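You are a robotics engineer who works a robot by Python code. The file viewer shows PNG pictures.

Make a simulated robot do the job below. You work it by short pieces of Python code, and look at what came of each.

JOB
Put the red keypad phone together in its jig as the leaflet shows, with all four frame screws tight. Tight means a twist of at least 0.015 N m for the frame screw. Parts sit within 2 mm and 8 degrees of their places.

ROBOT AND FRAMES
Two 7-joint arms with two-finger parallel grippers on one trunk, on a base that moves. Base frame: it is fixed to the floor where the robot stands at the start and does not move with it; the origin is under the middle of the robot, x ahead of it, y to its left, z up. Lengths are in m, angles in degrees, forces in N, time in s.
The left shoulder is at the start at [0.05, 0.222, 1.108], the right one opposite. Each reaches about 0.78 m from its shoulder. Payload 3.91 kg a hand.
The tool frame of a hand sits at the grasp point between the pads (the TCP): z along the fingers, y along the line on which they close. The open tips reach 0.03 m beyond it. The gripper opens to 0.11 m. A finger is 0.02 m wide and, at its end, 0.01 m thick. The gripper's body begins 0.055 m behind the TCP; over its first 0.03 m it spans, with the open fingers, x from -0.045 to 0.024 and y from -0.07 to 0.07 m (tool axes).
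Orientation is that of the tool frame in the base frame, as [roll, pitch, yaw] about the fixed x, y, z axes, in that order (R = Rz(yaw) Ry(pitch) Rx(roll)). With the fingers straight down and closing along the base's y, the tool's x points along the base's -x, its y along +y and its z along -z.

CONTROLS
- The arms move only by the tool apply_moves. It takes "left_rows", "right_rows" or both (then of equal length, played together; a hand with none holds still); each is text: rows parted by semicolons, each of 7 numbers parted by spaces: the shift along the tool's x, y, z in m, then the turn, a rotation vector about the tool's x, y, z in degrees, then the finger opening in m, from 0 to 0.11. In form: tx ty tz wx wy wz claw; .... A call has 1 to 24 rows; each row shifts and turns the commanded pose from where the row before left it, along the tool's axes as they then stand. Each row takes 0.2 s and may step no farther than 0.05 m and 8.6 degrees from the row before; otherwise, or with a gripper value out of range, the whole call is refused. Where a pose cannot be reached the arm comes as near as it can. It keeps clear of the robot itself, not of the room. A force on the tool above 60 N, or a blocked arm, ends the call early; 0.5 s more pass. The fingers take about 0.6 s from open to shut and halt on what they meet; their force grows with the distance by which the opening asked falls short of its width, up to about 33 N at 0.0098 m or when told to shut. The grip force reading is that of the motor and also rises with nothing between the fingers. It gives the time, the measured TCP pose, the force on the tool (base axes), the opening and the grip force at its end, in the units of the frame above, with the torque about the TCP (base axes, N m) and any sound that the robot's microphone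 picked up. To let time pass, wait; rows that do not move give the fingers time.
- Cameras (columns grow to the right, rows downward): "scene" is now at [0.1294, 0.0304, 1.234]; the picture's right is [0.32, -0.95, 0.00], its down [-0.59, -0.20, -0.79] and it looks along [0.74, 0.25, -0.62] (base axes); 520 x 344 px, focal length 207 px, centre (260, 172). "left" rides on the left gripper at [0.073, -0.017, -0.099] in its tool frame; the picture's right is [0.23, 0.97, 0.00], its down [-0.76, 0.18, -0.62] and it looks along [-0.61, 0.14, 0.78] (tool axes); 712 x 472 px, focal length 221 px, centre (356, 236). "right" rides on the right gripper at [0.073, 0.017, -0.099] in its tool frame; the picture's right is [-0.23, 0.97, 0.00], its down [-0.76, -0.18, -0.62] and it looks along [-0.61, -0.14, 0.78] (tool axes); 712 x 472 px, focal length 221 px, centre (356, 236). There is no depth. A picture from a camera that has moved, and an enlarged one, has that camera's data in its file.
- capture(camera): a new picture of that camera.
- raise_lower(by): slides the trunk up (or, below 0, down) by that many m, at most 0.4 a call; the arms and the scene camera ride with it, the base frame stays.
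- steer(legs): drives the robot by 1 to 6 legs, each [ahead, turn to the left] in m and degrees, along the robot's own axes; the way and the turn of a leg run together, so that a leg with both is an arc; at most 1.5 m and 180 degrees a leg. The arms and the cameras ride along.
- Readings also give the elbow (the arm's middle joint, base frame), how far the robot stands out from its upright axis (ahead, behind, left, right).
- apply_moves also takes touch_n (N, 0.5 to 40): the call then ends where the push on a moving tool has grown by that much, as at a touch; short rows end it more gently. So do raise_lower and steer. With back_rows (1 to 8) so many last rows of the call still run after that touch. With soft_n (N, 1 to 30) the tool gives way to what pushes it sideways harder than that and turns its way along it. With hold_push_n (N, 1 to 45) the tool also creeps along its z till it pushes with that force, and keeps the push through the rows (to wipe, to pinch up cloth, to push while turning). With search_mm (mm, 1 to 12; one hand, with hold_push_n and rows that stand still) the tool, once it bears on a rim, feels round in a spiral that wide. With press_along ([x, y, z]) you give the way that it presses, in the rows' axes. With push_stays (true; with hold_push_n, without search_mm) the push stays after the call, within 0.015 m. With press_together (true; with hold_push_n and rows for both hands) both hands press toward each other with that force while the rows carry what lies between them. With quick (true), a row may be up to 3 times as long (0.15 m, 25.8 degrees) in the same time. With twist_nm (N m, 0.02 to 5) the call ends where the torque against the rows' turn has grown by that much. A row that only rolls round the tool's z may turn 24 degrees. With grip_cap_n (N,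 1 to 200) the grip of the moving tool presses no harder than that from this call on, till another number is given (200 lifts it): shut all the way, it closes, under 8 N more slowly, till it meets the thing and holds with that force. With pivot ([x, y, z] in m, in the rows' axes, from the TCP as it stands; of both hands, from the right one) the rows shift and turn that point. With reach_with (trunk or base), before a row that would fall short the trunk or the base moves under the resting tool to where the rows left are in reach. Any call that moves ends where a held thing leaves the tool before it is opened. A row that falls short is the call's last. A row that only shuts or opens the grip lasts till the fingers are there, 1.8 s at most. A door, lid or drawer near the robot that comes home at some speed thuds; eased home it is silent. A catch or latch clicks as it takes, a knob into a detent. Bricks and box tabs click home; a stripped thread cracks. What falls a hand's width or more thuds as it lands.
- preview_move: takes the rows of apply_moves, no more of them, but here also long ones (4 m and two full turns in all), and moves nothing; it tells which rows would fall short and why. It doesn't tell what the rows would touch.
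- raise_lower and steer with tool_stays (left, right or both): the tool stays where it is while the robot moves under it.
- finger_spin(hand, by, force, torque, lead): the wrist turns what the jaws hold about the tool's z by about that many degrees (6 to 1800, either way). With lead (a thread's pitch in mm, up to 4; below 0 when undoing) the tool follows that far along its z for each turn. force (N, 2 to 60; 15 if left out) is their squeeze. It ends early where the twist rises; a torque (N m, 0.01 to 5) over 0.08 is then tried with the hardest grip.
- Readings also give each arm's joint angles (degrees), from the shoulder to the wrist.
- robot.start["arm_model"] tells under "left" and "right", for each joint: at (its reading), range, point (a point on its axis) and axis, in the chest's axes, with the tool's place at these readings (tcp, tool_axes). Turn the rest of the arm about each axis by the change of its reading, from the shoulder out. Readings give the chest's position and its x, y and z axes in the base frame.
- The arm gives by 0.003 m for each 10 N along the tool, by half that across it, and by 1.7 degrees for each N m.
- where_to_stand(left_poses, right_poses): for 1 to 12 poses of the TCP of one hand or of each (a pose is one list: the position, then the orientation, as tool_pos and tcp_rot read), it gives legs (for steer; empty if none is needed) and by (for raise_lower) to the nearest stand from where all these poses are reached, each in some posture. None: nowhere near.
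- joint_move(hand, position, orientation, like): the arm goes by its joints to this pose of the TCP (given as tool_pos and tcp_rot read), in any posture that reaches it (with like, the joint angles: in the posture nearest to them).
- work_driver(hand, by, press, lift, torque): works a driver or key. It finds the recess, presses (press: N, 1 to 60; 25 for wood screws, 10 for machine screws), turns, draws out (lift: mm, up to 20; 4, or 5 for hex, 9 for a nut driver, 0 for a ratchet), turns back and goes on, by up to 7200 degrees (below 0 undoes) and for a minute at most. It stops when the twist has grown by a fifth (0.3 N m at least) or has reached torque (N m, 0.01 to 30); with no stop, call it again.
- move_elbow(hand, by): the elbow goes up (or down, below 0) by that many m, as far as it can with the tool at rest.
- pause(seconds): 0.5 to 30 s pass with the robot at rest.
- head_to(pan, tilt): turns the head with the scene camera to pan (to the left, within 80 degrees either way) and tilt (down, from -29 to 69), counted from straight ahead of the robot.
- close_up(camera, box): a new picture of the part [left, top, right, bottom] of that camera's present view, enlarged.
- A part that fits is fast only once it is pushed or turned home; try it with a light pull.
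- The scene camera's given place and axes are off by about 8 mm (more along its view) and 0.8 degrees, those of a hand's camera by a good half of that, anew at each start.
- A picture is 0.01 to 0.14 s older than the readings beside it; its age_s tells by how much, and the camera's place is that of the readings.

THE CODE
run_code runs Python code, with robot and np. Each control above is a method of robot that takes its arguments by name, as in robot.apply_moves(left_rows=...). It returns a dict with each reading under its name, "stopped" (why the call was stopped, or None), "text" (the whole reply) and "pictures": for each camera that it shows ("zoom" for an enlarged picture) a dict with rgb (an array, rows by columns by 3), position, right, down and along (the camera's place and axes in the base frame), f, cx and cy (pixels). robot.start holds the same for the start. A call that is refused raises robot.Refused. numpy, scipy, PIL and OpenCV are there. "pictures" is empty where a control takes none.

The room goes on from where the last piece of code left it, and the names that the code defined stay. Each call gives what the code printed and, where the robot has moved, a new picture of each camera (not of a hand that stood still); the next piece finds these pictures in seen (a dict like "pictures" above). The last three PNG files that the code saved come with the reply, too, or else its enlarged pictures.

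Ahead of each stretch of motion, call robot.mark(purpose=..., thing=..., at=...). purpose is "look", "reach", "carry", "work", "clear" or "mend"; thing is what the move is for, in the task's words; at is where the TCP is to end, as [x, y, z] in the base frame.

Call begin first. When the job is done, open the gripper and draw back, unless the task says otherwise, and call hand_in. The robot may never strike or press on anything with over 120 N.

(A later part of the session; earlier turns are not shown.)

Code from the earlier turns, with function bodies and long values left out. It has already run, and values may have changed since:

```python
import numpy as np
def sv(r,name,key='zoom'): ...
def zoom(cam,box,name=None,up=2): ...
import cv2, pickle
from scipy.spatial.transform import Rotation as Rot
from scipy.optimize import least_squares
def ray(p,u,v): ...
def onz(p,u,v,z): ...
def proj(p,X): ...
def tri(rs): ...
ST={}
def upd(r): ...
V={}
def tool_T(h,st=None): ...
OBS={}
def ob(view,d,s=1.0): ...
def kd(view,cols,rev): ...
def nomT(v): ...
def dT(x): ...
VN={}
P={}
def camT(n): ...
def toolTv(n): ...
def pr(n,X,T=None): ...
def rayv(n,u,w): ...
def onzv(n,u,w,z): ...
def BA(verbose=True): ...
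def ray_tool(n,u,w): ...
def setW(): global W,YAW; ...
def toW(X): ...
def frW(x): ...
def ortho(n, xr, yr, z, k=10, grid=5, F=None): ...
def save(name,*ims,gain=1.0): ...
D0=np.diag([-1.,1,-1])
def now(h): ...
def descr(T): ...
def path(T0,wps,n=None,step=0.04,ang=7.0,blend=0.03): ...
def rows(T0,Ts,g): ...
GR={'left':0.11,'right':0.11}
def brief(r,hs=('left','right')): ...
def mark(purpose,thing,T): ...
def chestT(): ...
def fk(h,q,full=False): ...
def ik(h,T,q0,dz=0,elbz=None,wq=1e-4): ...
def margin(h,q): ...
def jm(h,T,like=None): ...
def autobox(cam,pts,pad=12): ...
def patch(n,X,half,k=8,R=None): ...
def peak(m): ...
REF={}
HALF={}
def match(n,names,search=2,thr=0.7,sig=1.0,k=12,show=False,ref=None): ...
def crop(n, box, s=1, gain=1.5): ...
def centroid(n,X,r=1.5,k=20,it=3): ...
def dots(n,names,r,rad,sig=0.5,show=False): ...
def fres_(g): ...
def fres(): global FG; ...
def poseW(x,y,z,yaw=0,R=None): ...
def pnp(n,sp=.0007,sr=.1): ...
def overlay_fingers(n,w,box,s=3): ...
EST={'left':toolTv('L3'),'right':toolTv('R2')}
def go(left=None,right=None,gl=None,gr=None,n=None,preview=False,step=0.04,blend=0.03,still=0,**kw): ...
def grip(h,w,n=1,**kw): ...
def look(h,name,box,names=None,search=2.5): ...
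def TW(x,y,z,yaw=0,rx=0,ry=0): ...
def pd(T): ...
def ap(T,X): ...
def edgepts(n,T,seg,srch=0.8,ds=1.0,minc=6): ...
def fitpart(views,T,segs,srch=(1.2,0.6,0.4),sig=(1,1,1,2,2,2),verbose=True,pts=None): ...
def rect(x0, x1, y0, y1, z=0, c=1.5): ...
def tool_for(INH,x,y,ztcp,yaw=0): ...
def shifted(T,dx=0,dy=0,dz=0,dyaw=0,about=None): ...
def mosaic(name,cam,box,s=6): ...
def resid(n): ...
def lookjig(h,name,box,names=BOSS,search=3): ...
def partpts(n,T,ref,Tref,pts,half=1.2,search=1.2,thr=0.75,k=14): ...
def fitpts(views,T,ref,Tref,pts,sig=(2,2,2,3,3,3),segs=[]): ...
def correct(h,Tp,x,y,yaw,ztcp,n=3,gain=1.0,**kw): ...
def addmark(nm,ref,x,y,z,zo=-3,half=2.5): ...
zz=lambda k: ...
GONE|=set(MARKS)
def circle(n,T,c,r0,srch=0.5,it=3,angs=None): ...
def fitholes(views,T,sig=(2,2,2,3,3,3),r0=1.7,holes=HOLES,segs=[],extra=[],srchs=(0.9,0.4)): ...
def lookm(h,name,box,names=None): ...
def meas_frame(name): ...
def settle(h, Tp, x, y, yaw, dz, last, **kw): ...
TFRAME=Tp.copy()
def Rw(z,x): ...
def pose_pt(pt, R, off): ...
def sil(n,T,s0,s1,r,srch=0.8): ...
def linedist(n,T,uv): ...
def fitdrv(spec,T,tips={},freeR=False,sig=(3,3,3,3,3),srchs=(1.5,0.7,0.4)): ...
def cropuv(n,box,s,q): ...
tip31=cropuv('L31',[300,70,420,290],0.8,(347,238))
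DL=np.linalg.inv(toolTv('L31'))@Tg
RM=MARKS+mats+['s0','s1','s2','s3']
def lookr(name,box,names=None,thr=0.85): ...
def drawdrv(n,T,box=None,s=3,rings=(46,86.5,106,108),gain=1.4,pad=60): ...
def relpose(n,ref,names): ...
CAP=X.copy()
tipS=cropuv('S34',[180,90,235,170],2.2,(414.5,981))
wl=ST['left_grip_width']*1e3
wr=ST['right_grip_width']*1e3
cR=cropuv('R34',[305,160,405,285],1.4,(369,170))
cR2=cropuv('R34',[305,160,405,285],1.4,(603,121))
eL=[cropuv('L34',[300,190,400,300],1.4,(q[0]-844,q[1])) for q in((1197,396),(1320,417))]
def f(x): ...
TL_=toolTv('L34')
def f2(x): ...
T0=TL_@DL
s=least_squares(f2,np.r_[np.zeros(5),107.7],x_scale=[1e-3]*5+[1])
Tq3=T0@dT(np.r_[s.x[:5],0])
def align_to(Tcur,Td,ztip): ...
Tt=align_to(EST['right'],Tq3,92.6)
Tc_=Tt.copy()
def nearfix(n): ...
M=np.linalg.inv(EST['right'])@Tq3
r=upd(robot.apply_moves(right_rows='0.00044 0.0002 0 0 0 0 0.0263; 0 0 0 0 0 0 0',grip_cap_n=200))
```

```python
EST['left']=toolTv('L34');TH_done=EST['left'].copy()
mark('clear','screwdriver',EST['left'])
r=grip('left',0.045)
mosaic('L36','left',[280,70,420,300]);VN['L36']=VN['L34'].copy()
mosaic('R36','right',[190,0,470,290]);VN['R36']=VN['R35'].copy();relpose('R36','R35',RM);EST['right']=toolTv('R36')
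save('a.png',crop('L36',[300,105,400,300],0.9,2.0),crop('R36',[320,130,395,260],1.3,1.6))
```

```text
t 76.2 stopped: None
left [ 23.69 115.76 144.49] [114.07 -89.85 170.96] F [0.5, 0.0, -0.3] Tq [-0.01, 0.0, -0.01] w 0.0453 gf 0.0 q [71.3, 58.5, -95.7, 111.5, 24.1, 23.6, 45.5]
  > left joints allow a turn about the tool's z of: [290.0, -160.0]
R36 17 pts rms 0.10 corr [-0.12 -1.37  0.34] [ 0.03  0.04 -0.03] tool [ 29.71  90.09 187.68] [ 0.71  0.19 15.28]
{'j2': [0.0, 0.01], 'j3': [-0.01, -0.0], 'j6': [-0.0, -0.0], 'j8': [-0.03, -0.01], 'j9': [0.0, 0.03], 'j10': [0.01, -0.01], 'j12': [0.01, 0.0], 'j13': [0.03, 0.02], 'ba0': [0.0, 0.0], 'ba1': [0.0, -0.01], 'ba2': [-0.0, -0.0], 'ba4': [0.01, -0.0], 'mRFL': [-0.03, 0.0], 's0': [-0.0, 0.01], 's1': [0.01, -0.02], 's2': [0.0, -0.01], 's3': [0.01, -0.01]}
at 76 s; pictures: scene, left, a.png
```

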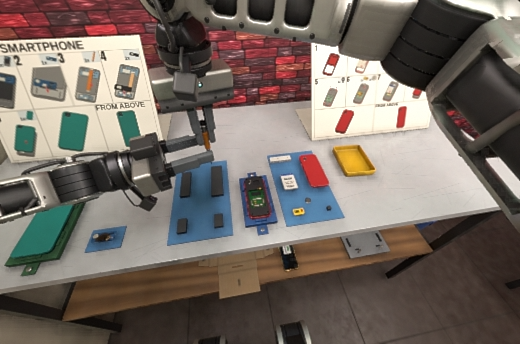

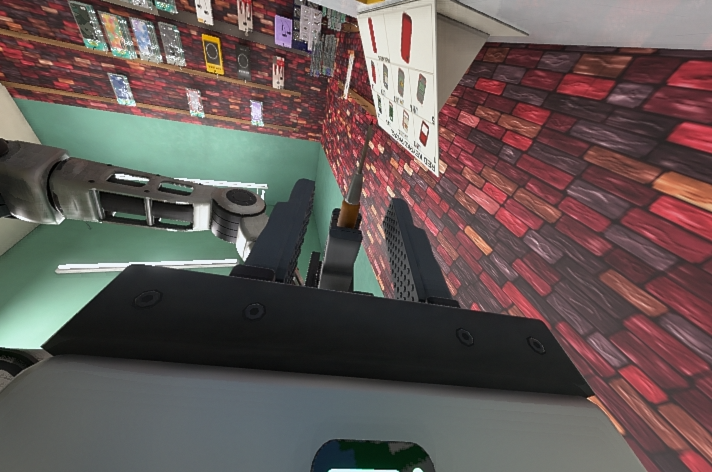

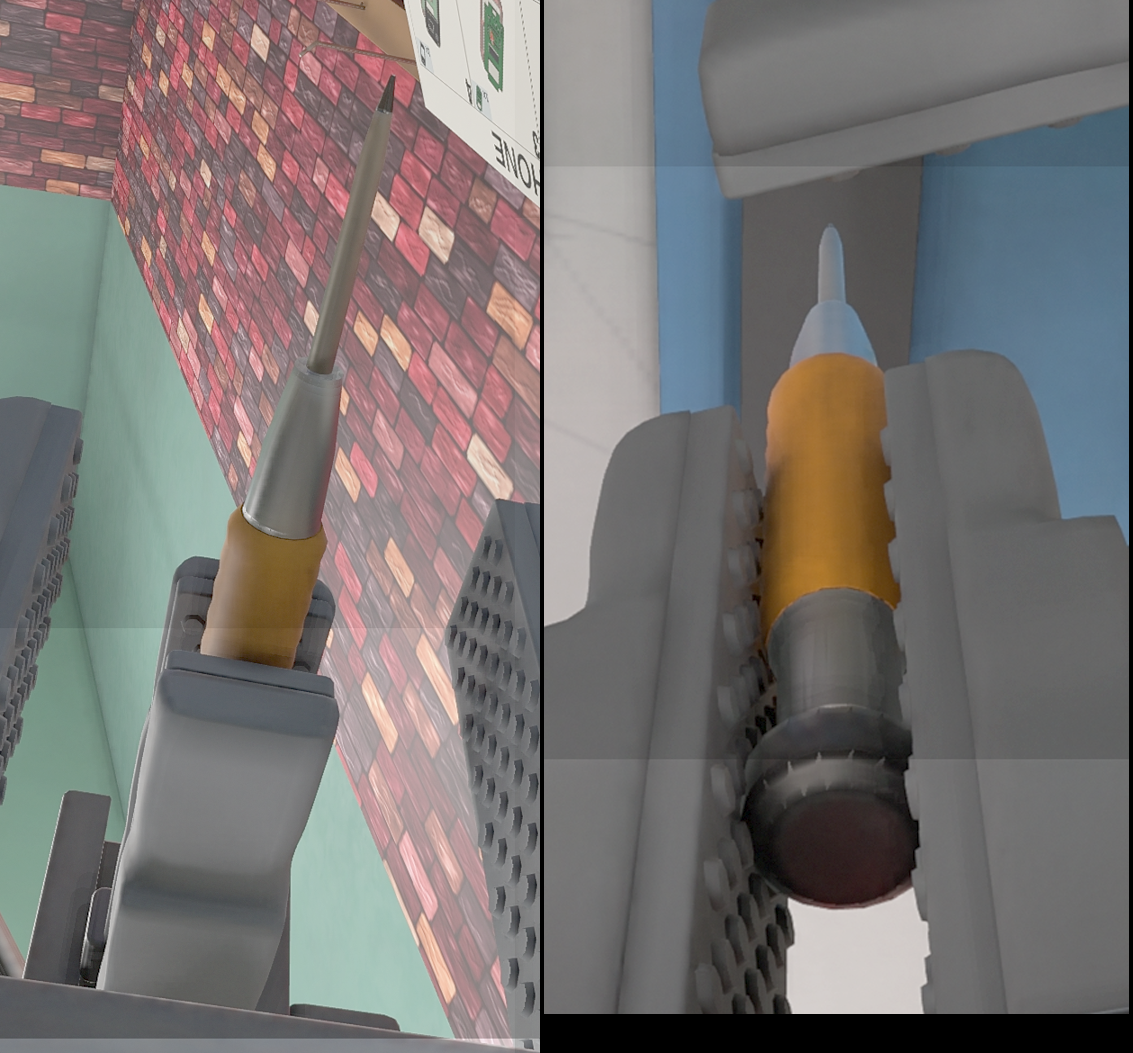

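```python
bl=[300,105,400,300];br=[320,130,395,260]
tL=cropuv('L36',bl,0.9,(393,75));tR=cropuv('R36',br,1.3,(829.5-544,224.5))
cs=[cropuv('L36',bl,0.9,q) for q in((170,649),(335,679))]
TR_=toolTv('R36');x0=VN['L34'][:3].copy()
print([np.round(pr('L36',ap(TR_,(sx*9.8,6.1,30)))-q,1) for sx,q in zip((1,-1),cs)])
X,e=tri([rayv('L36',*tL),rayv('R36',*tR)]);TIPR=(np.linalg.inv(TR_)@np.r_[X,1])[:3]*1e3;print(TIPR,e)
TIP_UV=tR/6+V['R36']['box'][:2];print(TIP_UV)
def zc(n,uv,half=40,s=8,gain=1.3,mark=[]):
    x0,y0=int(uv[0]-half),int(uv[1]-half);im=cv2.resize(V[n]['rgb'][max(y0,0):y0+2*half,max(x0,0):x0+2*half],None,fx=s,fy=s,interpolation=cv2.INTER_CUBIC);im=(255*(im/255.)**(1/gain)).astype(np.uint8)
    for i,q in enumerate(mark): cv2.drawMarker(im,tuple(np.round((np.array(q)-[max(x0,0),max(y0,0)])*s-.5).astype(int).tolist()),[(0,255,0),(255,0,255),(255,255,0)][i%3],cv2.MARKER_CROSS,9,1)
    return im
save('a.png',zc('R36',tR,mark=[tR]),zc('L36',tL,mark=[tL]))
```

```text
[array([ 2.5, -1. ]), array([ 1.7, -1.4])]
[ 0.1894 -0.0267 92.3553] [np.float64(1.5017858335309641e-05), np.float64(1.5017858334994223e-05)]
[356.6667 158.8462]
at 76 s; pictures: a.png
```

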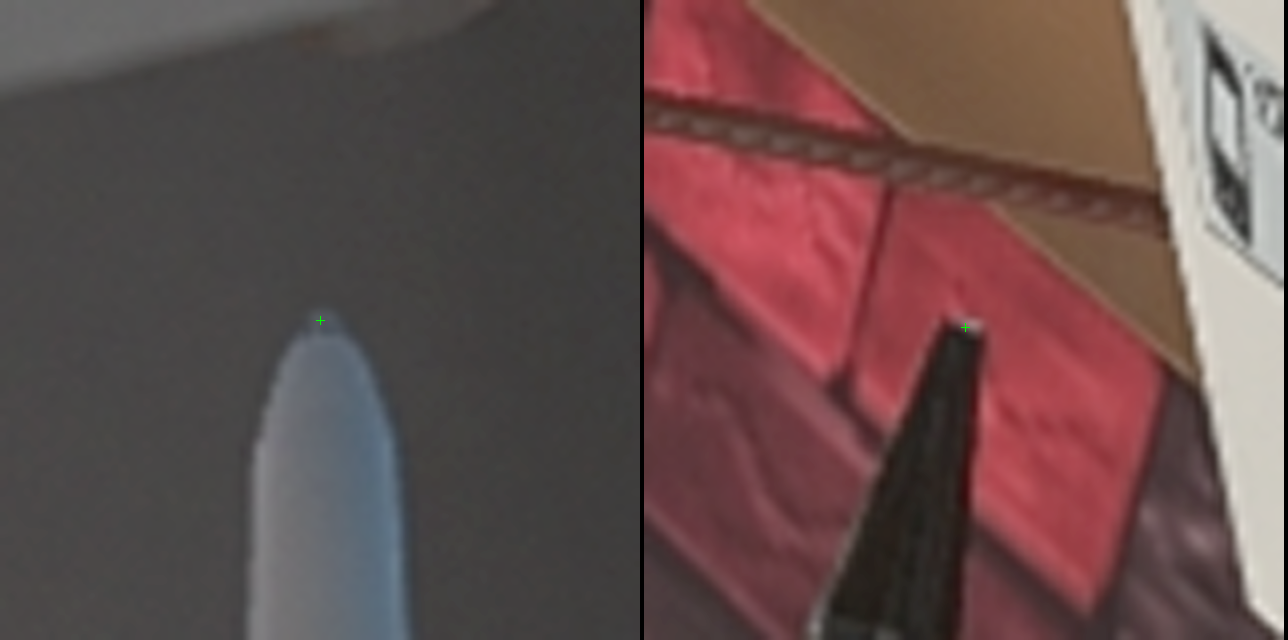

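```python
TIPR=np.array([0.1,-0.03,92.36])
def tipW(T): return toW(ap(T,TIPR))
def drvpose(x,y,z,yaw=0): return pose_pt((x,y,z),Rot.from_euler('z',yaw,degrees=True).as_matrix()@D0,TIPR)
az=np.radians(-75);pt=np.radians(20)
zL=np.array([np.cos(az)*np.cos(pt),np.sin(az)*np.cos(pt),-np.sin(pt)]);TLW=poseW(0,178,97,R=Rw(zL,(0,0,-1)))
back=EST['left']@dT([0,0,-0.04,0,0,0])
for k in('s0','s1','s2','s3'):print(toW(P[k]))
T1=drvpose(124.35,-67.6,2.0,0)
go(left=[back,TLW],right=[drvpose(45,65,95,12),drvpose(115,-55,45,2),T1],preview=True)
mark('reach','frame screw',drvpose(124.35,-67.6,-6,0))
r=go(left=[back,TLW],right=[drvpose(45,65,95,12),drvpose(115,-55,45,2),T1],step=0.03)
mosaic('R37','right',[180,0,520,230]);lookr('R37',None,thr=0.8);print(resid('R37'))
mosaic('L37','left',[230,60,470,220]);VN['L37']=np.zeros(6)
save('a.png',crop('R37',[290,130,385,195],2.4,1.2))
save('b.png',crop('L37',[230,60,470,220],1,1.2))
```

```text
[124.393  -67.5524  -6.543 ]
[124.48   -81.4943  -6.45  ]
[124.5381 -95.6668  -6.5691]
[ 124.5855 -109.4854   -6.4084]
9 rows: every row is in reach
t 78.9 stopped: None
left [  1.48 176.59  97.65] [ -0.57 -69.91 -74.17] F [-0.5, 0.2, 0.0] Tq [0.0, 0.01, -0.01] w 0.0453 gf 0.0 q [94.7, 66.6, -121.4, 116.2, -1.5, 20.7, 72.1]
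right [125.25 -66.45  94.67] [ 0.49 -0.21  0.01] F [0.2, -0.2, -0.4] Tq [0.0, -0.03, 0.02] w 0.0106 gf 32.8 q [93.1, 22.1, -95.8, 70.1, -85.6, 86.3, -133.7]
  > left joints allow a turn about the tool's z of: [290.0, -130.0]
  > right joints allow a turn about the tool's z of: [310.0, -30.0]
R37 12 pts rms 3.75 corr [ 2.41 -0.61 -0.89] [ 0.02  0.02 -0.12] tool [122.84 -67.07  95.54] [ 0.47 -0.2   0.13]
R37 11 pts rms 1.54 corr [ 2.46 -0.68 -0.87] [ 0.   -0.02 -0.11] tool [122.78 -67.14  95.53] [ 0.49 -0.23  0.13]
{'j2': [0.07, 0.16], 'j12': [-0.01, 0.23], 'ba0': [0.08, 0.02], 'ba1': [0.12, 0.05], 'ba3': [0.03, 0.02], 'mLFR': [-0.41, -0.09], 'mRFR': [0.01, -0.35], 's0': [-0.06, -0.21], 's1': [-0.15, -0.18], 's2': [-0.11, -0.08], 's3': [-0.12, -0.12]}
at 79 s; pictures: scene, right, left, a.png, b.png
```

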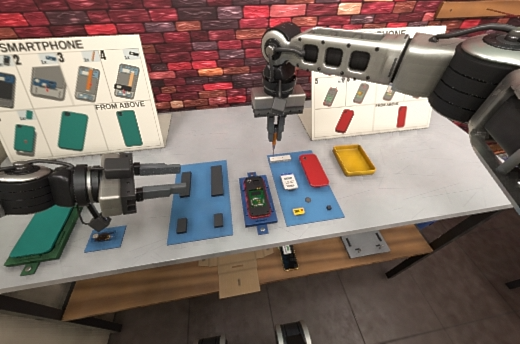

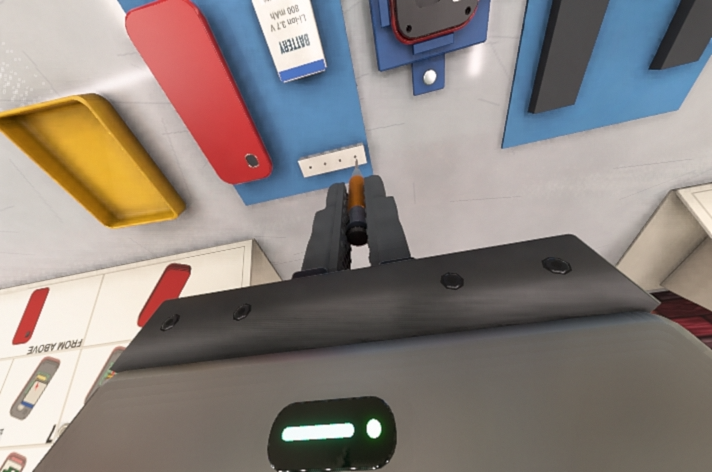

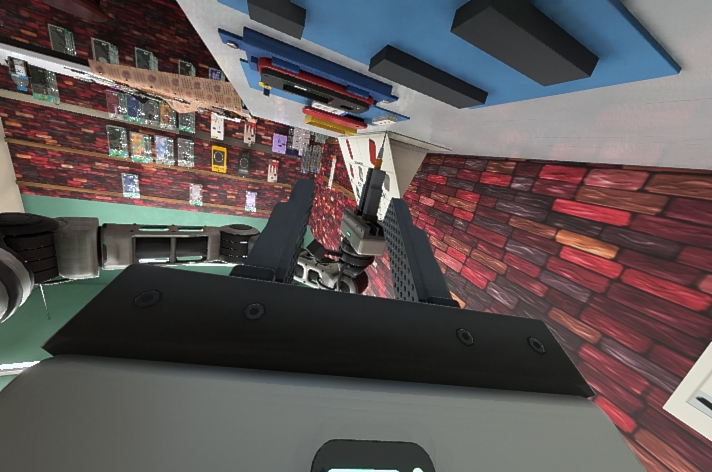

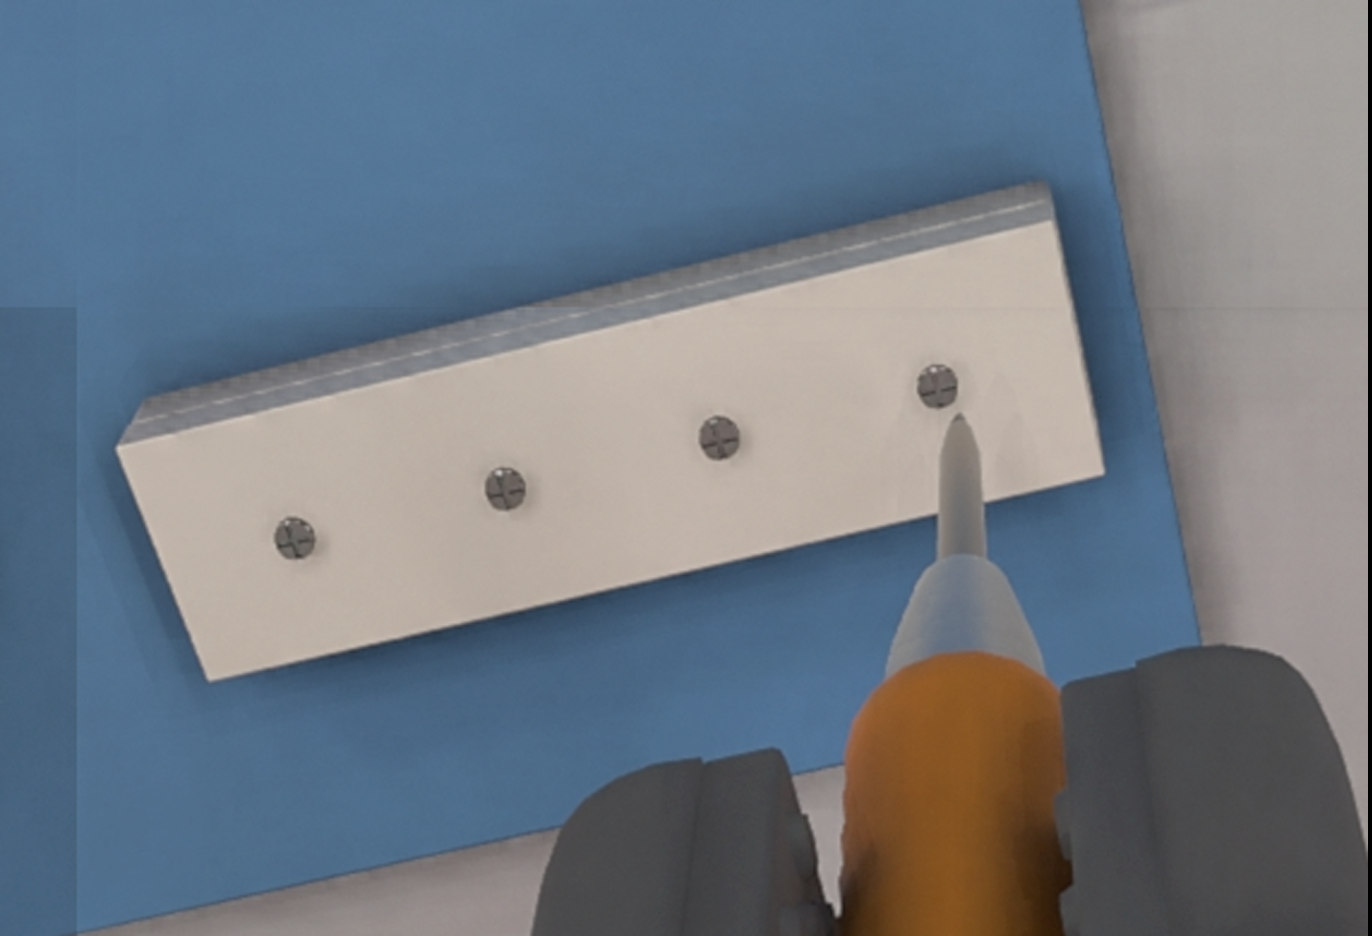

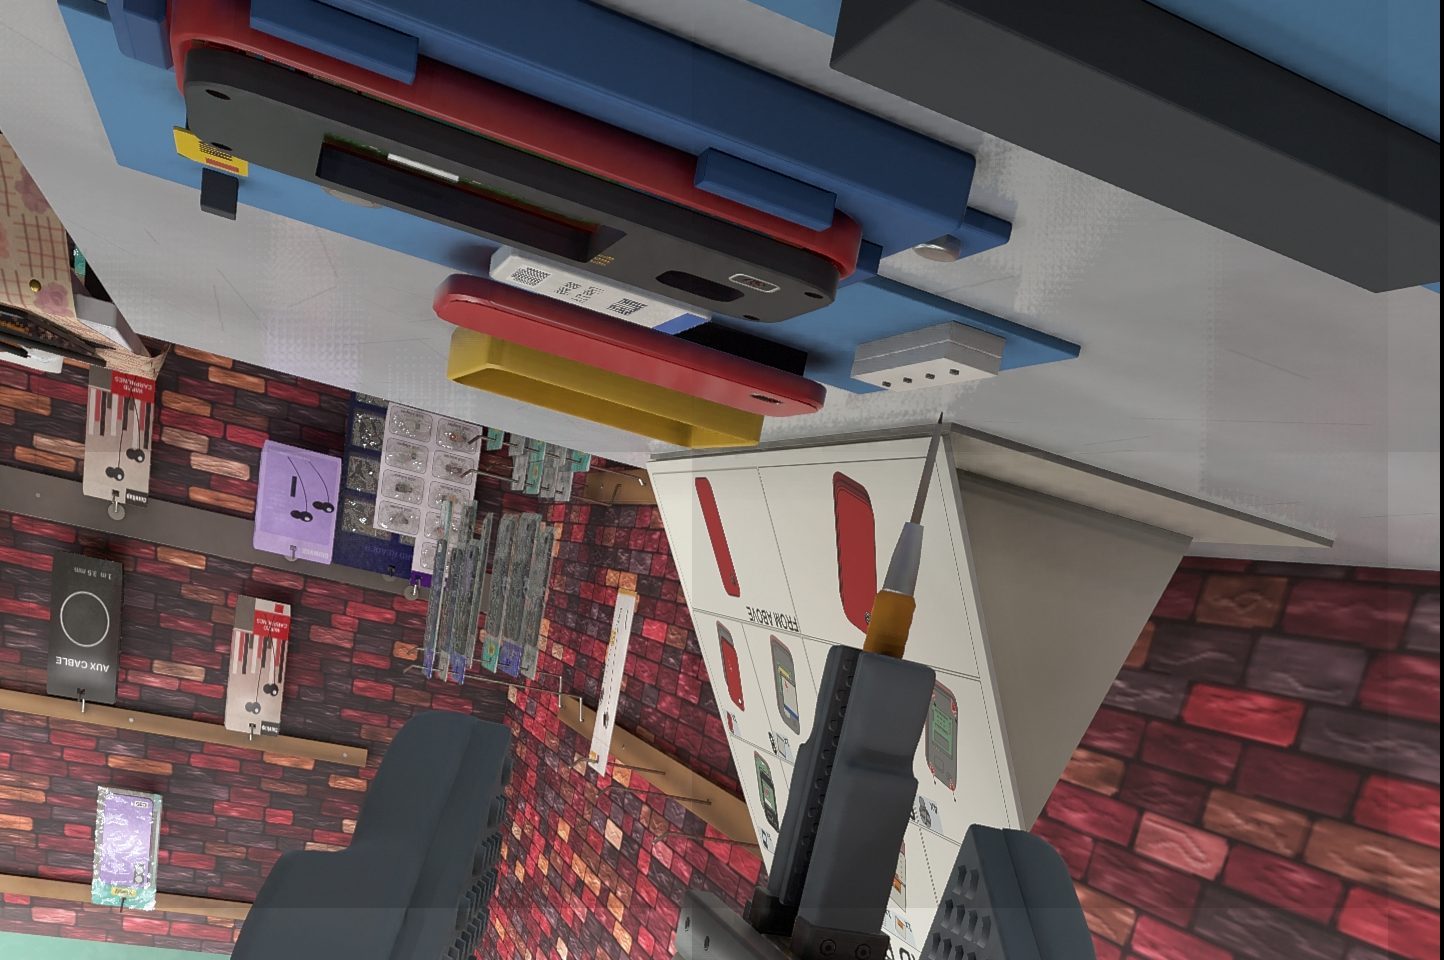

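```python
Tt=toolTv('R37');print('tip',tipW(Tt))
sR=[cropuv('R37',[290,130,385,195],2.4,q) for q in((938,389),(719.5,440.5),(505.5,491),(295,540.5))]
sL=[np.array(q)+.5 for q in((954,374),(930,378),(907,381.5),(886,385))]
tl=np.array([941.5,412.5])
save('a.png',zc('R37',sR[0],25,12,1.2,[sR[0]]),zc('R37',sR[3],25,12,1.2,[sR[3]]))
save('b.png',zc('L37',(925,385),55,10,1.2,sL+[tl]))
```

```text
tip [123.0515 -66.3837   3.1687]
at 79 s; pictures: a.png, b.png
```

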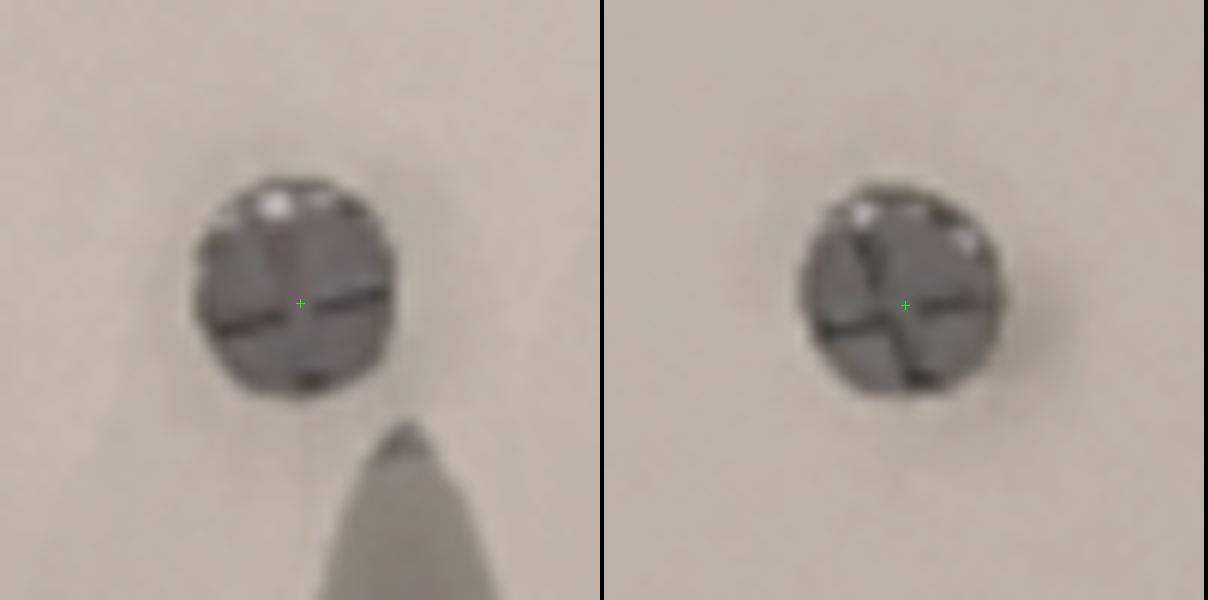

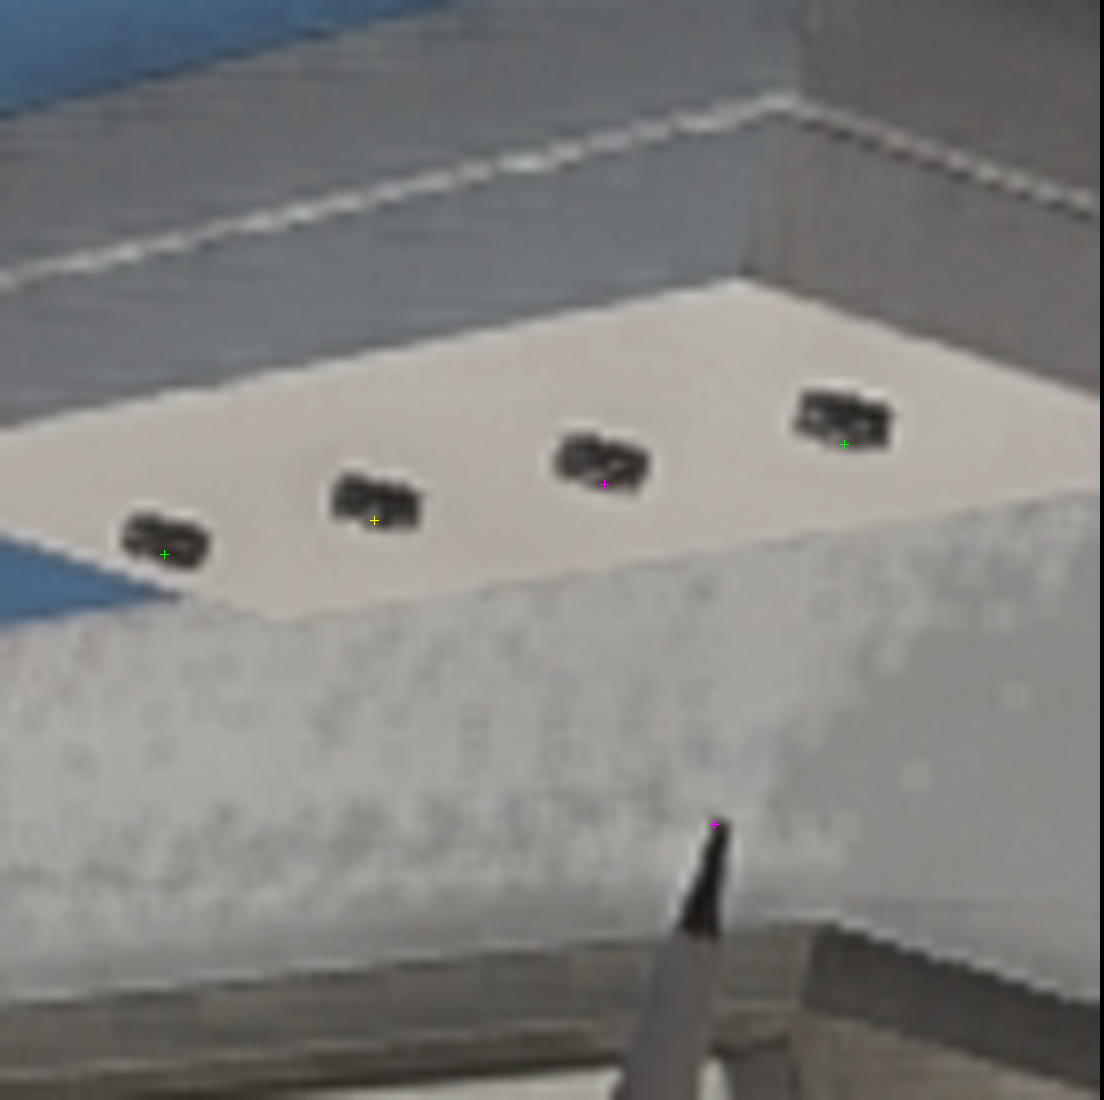

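```python
sR=[q+[-.3,-.15] for q in sR]
sL=[np.array([870,330])+(np.array(q)+.5)/10 for q in((842,432),(600,474),(374,512),(163,551))];tl=np.array([870,330])+np.array([722.5,818.5])/10
# left pose from the frame's holes, the tip, and the heads as seen by the right camera
hl={(-51.3,17.45):(218,94),(51.3,17.45):(814,295),(51.3,-17.45):(749,317)}
def f(x):
    VN['L37']=x[:6];r=[]
    for k,q in hl.items(): r+=list((pr('L37',ap(TFRAME,(*k,0)))-np.array(q)-.5)/1.0)
    r+=list((pr('L37',ap(Tt,TIPR))-tl)/0.4)
    for a,b in zip(sR,sL): r+=list((pr('L37',onzv('R37',*a,W[2,3]+x[6]))-b)/0.4)
    return np.r_[r,x[:3]/.001,x[3:6]/np.radians(.15)]
s=least_squares(f,np.r_[np.zeros(6),-0.006],x_scale=1e-3);print(np.round(f(s.x),1),s.x)
ZS=s.x[6]*1e3;SC=[toW(onzv('R37',*a,W[2,3]+s.x[6])) for a in sR];print(np.round(SC,2))
save('a.png',ortho('R37',(40,160),(-170,40),ZS-1,7,10),gain=1.1)
```

```text
[-0.2 -0.5 -1.7  0.1  0.9  0.9  0.5 -0.1 -0.3 -0.4 -0.1 -0.1  0.2  0.4  0.1  0.1  0.2 -1.7 -0.9 -0.8 -0.1 -0.2] [ 0.0002 -0.0017 -0.0009 -0.0022 -0.0002 -0.0005 -0.0066]
[[ 124.5   -67.98   -6.64]
 [ 124.52  -81.97   -6.64]
 [ 124.55  -95.93   -6.64]
 [ 124.57 -109.91   -6.64]]
at 79 s; pictures: a.png
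```

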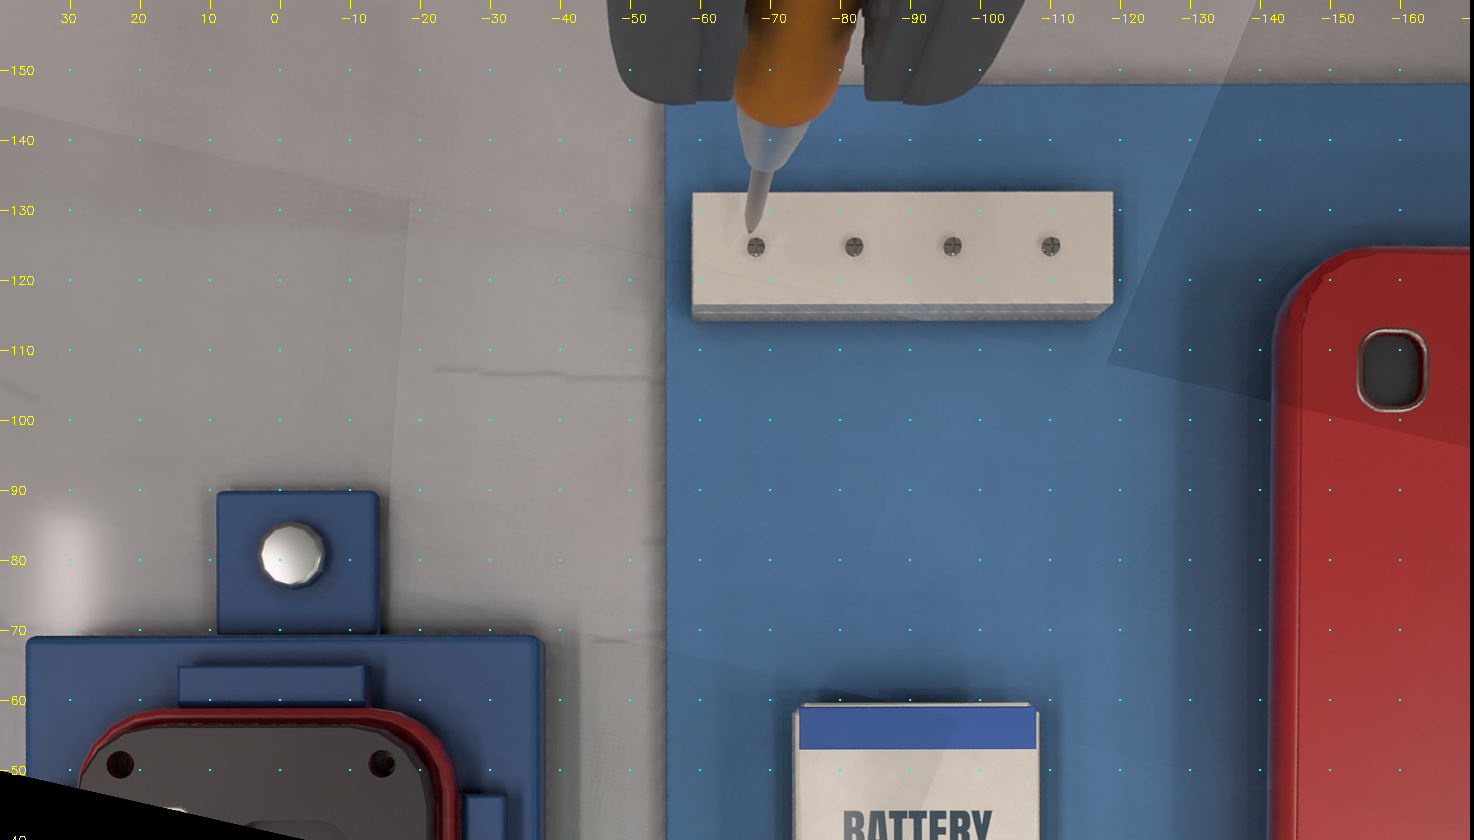

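```python
HK=dict(g0=(132.6,-58.9,-7.6),g1=(132.8,-119,-7.6),g2=(116.6,-58.9,-7.6),g3=(116.7,-119,-7.6),g4=(59,-74.2,-1.65),g5=(59,-108,-1.65),g6=(53,-74.2,-1.65),g7=(53,-108,-1.65),g8=(89.8,9,-15.6),g9=(89.8,-14,-15.6),g10=(69,-37.5,-7.7),g11=(69,36,-7.7),g12=(107,-159,0))
for k_,q in HK.items(): addmark(k_,'R37',*q,zo=ZS-1,half=7 if k_=='g12' else 2.5)
HM=list(HK);GONE|=set(HM)
def lookh(name):
    lookr(name,[200,10,470,190],HM,thr=0.88);t=tipW(EST['right']);print('TIP',np.round(t,2));return t
def side(name,pt,half=50,s=6):
    uv=pr('L37',frW(pt))/6+V['L37']['box'][:2];b=[int(uv[0])-25,int(uv[1])-25,int(uv[0])+25,int(uv[1])+25]
    mosaic(name,'left',b);v=V[name]
    for k in('position','right','down','along'): v[k]=V['L37'][k]
    VN[name]=VN['L37'].copy();q=pr(name,frW(pt))
    return zc(name,q,half,s,1.4)[::-1,::-1]
def top(name,half=40,s=6): return zc(name,(TIP_UV-V[name]['box'][:2])*6,half,s,1.3)
EST['right']=Tt
r=go(right=drvpose(SC[0][0]-0.15,SC[0][1]+0.15,ZS+1.6),n=4)
t=lookh('R38')
save('a.png',top('R38'),side('L38',SC[0]))
```

```text
t 80.0 stopped: None
right [125.   -66.79  84.77] [ 0.17  0.41 -0.07] F [0.7, -0.3, 0.1] Tq [0.01, 0.01, 0.03] w 0.0106 gf 32.6 q [92.3, 21.3, -96.2, 68.6, -85.8, 86.1, -134.4]
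  > right joints allow a turn about the tool's z of: [310.0, -30.0]
R38 12 pts rms 0.27 corr [ 0.33 -0.88 -1.82] [ 0.1   0.   -0.15] tool [124.68 -67.67  86.59] [0.06 0.41 0.08]
R38 12 pts rms 0.25 corr [ 0.35 -0.9  -1.82] [ 0.09 -0.01 -0.15] tool [124.66 -67.69  86.59] [0.08 0.4  0.08]
TIP [123.91 -67.6   -5.76]
at 80 s; pictures: scene, right, a.png
```

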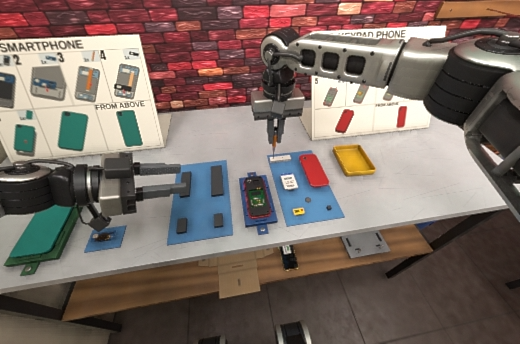

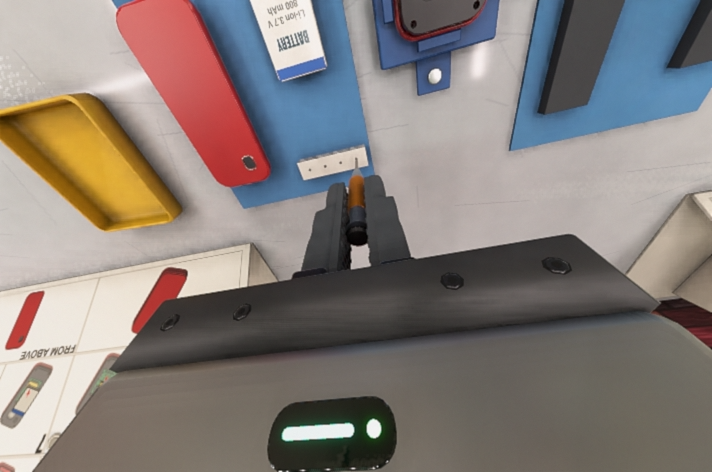

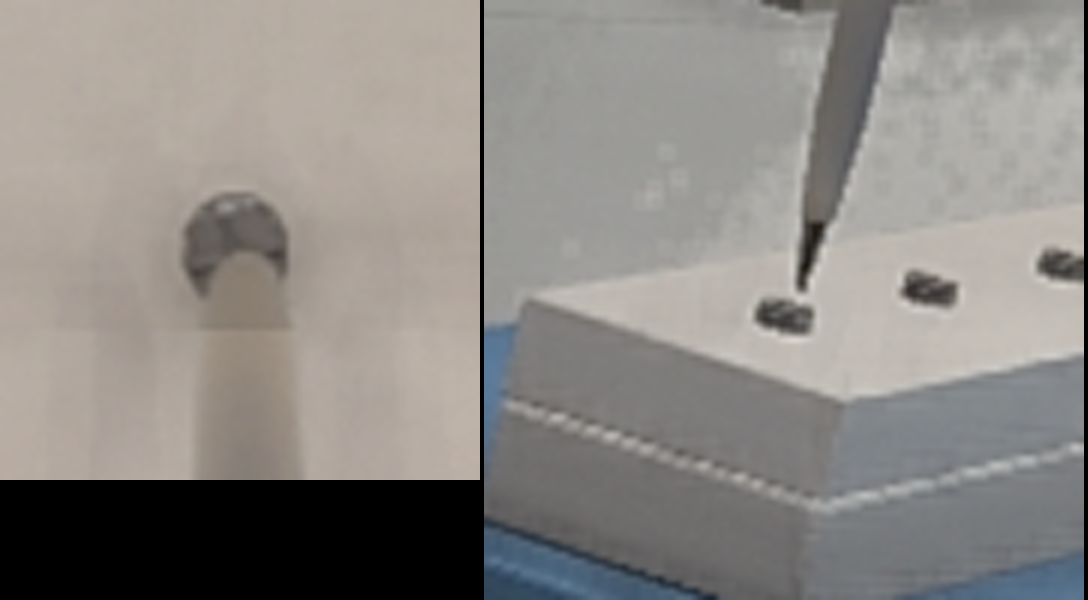

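```python
def steps(h,ds,**kw):
    Ts=[];T=EST[h]
    for d in ds: T=shifted(T,*d);Ts.append(T)
    r=upd(robot.apply_moves(**{h+'_rows':rows(EST[h],Ts,GR[h])},**kw));brief(r,[h]);EST[h]=Ts[-1] if not r['stopped'] else now(h);return r
mark('work','frame screw',drvpose(SC[0][0],SC[0][1],ZS-0.6))
r=steps('right',[(SC[0][0]-t[0],SC[0][1]-t[1],0),(0,0,-0.7),(0,0,-0.7),(0,0,-0.7),(0,0,-0.7)],touch_n=3)
t=lookh('R39')
save('a.png',top('R39'),side('L39',SC[0]))
```

```text
t 81.7 stopped: stopped in row 5 (right hand): the force on the tool changed by as much as was asked; the commanded pose now lies on the row's line, as far along as the tool got
right [125.27 -68.32  85.61] [ 0.05  0.41 -0.05] F [0.1, -0.6, 1.2] Tq [-0.01, 0.02, 0.02] w 0.0106 gf 32.9 q [92.2, 21.4, -96.2, 68.6, -85.9, 86.0, -134.5]
  > right joints allow a turn about the tool's z of: [310.0, -30.0]
  > stopped in row 5 (right hand): the force on the tool changed by as much as was asked; the commanded pose now lies on the row's line, as far along as the tool got
R39 12 pts rms 0.21 corr [ 0.46  0.28 -0.13] [-0.02  0.01 -0.13] tool [124.82 -68.04  85.74] [0.07 0.42 0.09]
R39 12 pts rms 0.23 corr [ 0.47  0.28 -0.12] [-0.02  0.   -0.14] tool [124.8  -68.04  85.73] [0.07 0.42 0.09]
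TIP [124.03 -67.96  -6.62]
at 82 s; pictures: scene, a.png
```

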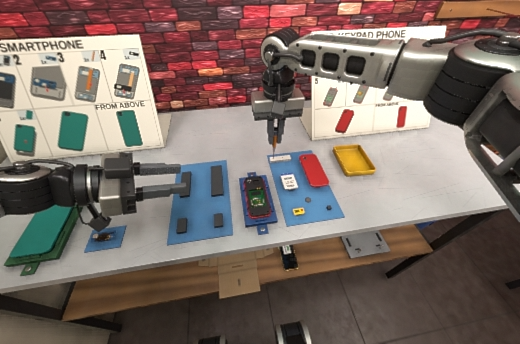

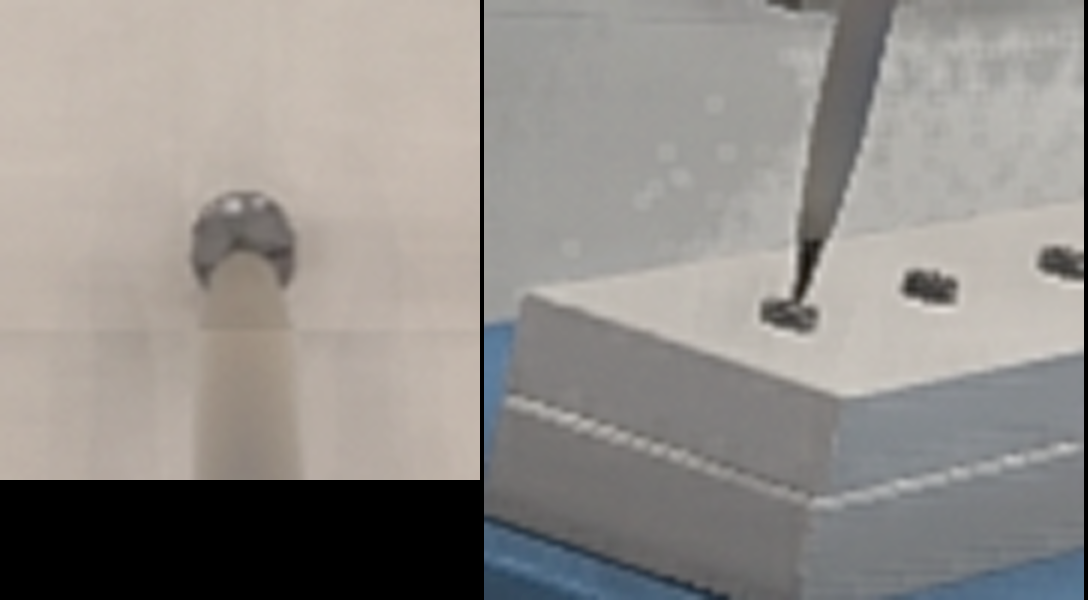

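```python
r=steps('right',[(0.25,0,0),(0.25,0,0),(0,0,0),(0,0,0)],hold_push_n=3)
t=lookh('R40')
save('a.png',top('R40',25,12),side('L40',SC[0],25,12))
```

```text
t 82.9 stopped: None
right [126.54 -67.04  85.63] [ 0.06  0.55 -0.06] F [-0.5, 0.2, 1.9] Tq [-0.01, 0.06, 0.0] w 0.0106 gf 32.9 q [92.1, 21.2, -96.2, 68.1, -85.8, 86.1, -134.8]
  > right joints allow a turn about the tool's z of: [310.0, -30.0]
R40 12 pts rms 0.30 corr [ 1.04 -1.07 -0.08] [ 0.    0.02 -0.15] tool [125.5  -68.1   85.72] [0.06 0.57 0.09]
R40 12 pts rms 0.33 corr [ 1.04 -1.06 -0.09] [ 0.01  0.02 -0.15] tool [125.5  -68.1   85.73] [0.06 0.57 0.09]
TIP [124.49 -68.04  -6.62]
at 83 s; pictures: scene, a.png
```

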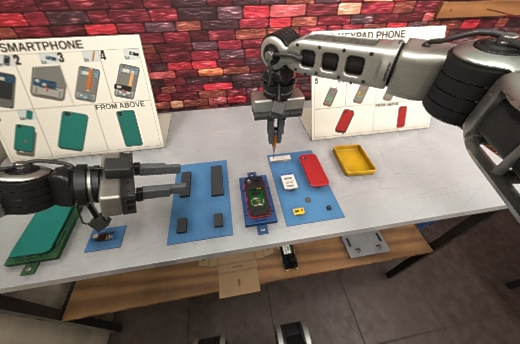

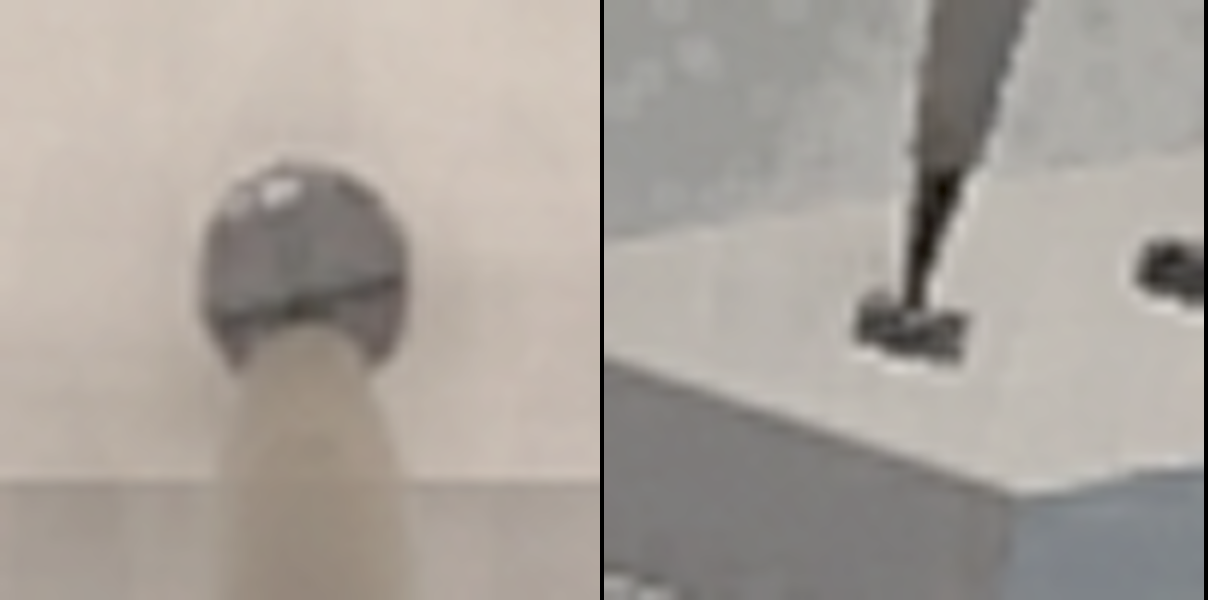

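```python
def twist(angs,**kw):
    r=upd(robot.apply_moves(right_rows='; '.join('0 0 0 0 0 %.2f 0'%a for a in angs),**kw));brief(r,['right'])
    EST['right']=EST['right']@dT([0,0,0,0,0,np.radians(sum(angs))]) if not r['stopped'] else now('right');return r
def viewbox(cam,pts,pad=10): return autobox(cam,pts,pad)
def lookh(name):
    b=autobox('right',[toW(P[k]) for k in HM]+[list(SC[0])],8);b=[max(b[0],120),b[1],min(b[2],620),min(b[3],290)]
    lookr(name,b,HM,thr=0.85);t=tipW(EST['right']);print('TIP',np.round(t,2));return t
r=twist([10,12,12,11,0],hold_push_n=3)
t=lookh('R41')
save('a.png',top('R41',25,12),side('L41',SC[0],25,12))
```

```text
t 84.3 stopped: None
right [127.13 -66.71  85.01] [ -0.31  -0.14 -45.68] F [-0.1, 0.1, 2.2] Tq [-0.02, 0.0, 0.0] w 0.0106 gf 33.1 q [92.3, 21.0, -96.5, 68.3, -86.0, 86.0, -88.8]
  > right joints allow a turn about the tool's z of: [260.0, -80.0]
R41 8 pts rms 3.43 corr [ 0.63 -2.43 -0.04] [-0.01 -0.04 -0.28] tool [124.96 -67.95  85.06] [ -0.29  -0.17 -45.4 ]
R41 7 pts rms 1.65 corr [ 0.6  -2.14 -0.32] [ 0.05 -0.01 -0.18] tool [125.18 -67.77  85.34] [ -0.36  -0.15 -45.5 ]
TIP [124.85 -68.29  -7.02]
at 84 s; pictures: scene, right, a.png
```

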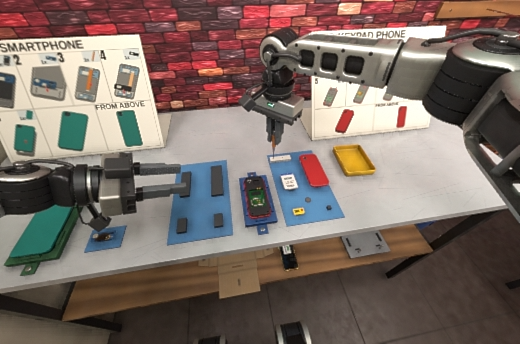

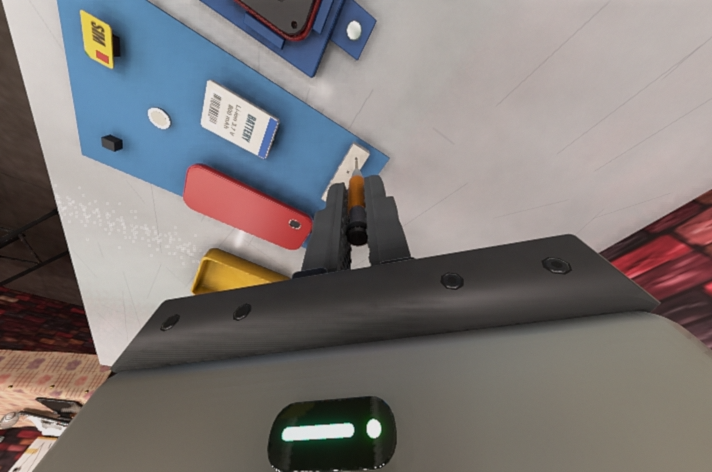

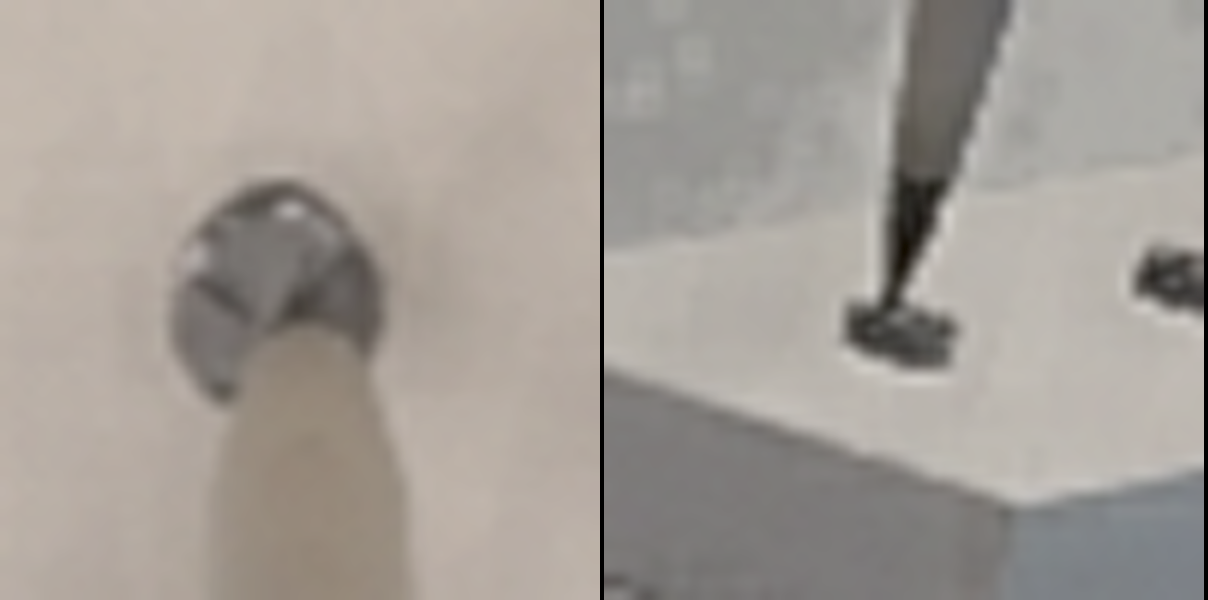

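```python
r=twist([-15,-15,-12,-8,-6,-4,0],hold_push_n=4)
t=lookh('R42')
save('a.png',top('R42',25,12),side('L42',SC[0],25,12))
```

```text
t 85.8 stopped: None
right [125.83 -66.94  84.31] [-0.24  0.24 14.4 ] F [0.1, 0.2, 4.8] Tq [-0.02, -0.05, -0.01] w 0.0106 gf 32.8 q [91.5, 21.1, -95.0, 68.5, -87.2, 86.7, -148.7]
  > right joints allow a turn about the tool's z of: [320.0, -20.0]
R42 8 pts rms 1.95 corr [ 0.52 -0.05 -1.55] [0.03 0.09 0.04] tool [125.34 -67.11  85.86] [-0.27  0.32 14.36]
R42 8 pts rms 1.92 corr [ 0.53 -0.05 -1.55] [0.03 0.08 0.04] tool [125.33 -67.11  85.87] [-0.27  0.32 14.36]
TIP [124.85 -67.71  -6.49]
at 86 s; pictures: scene, right, a.png
```

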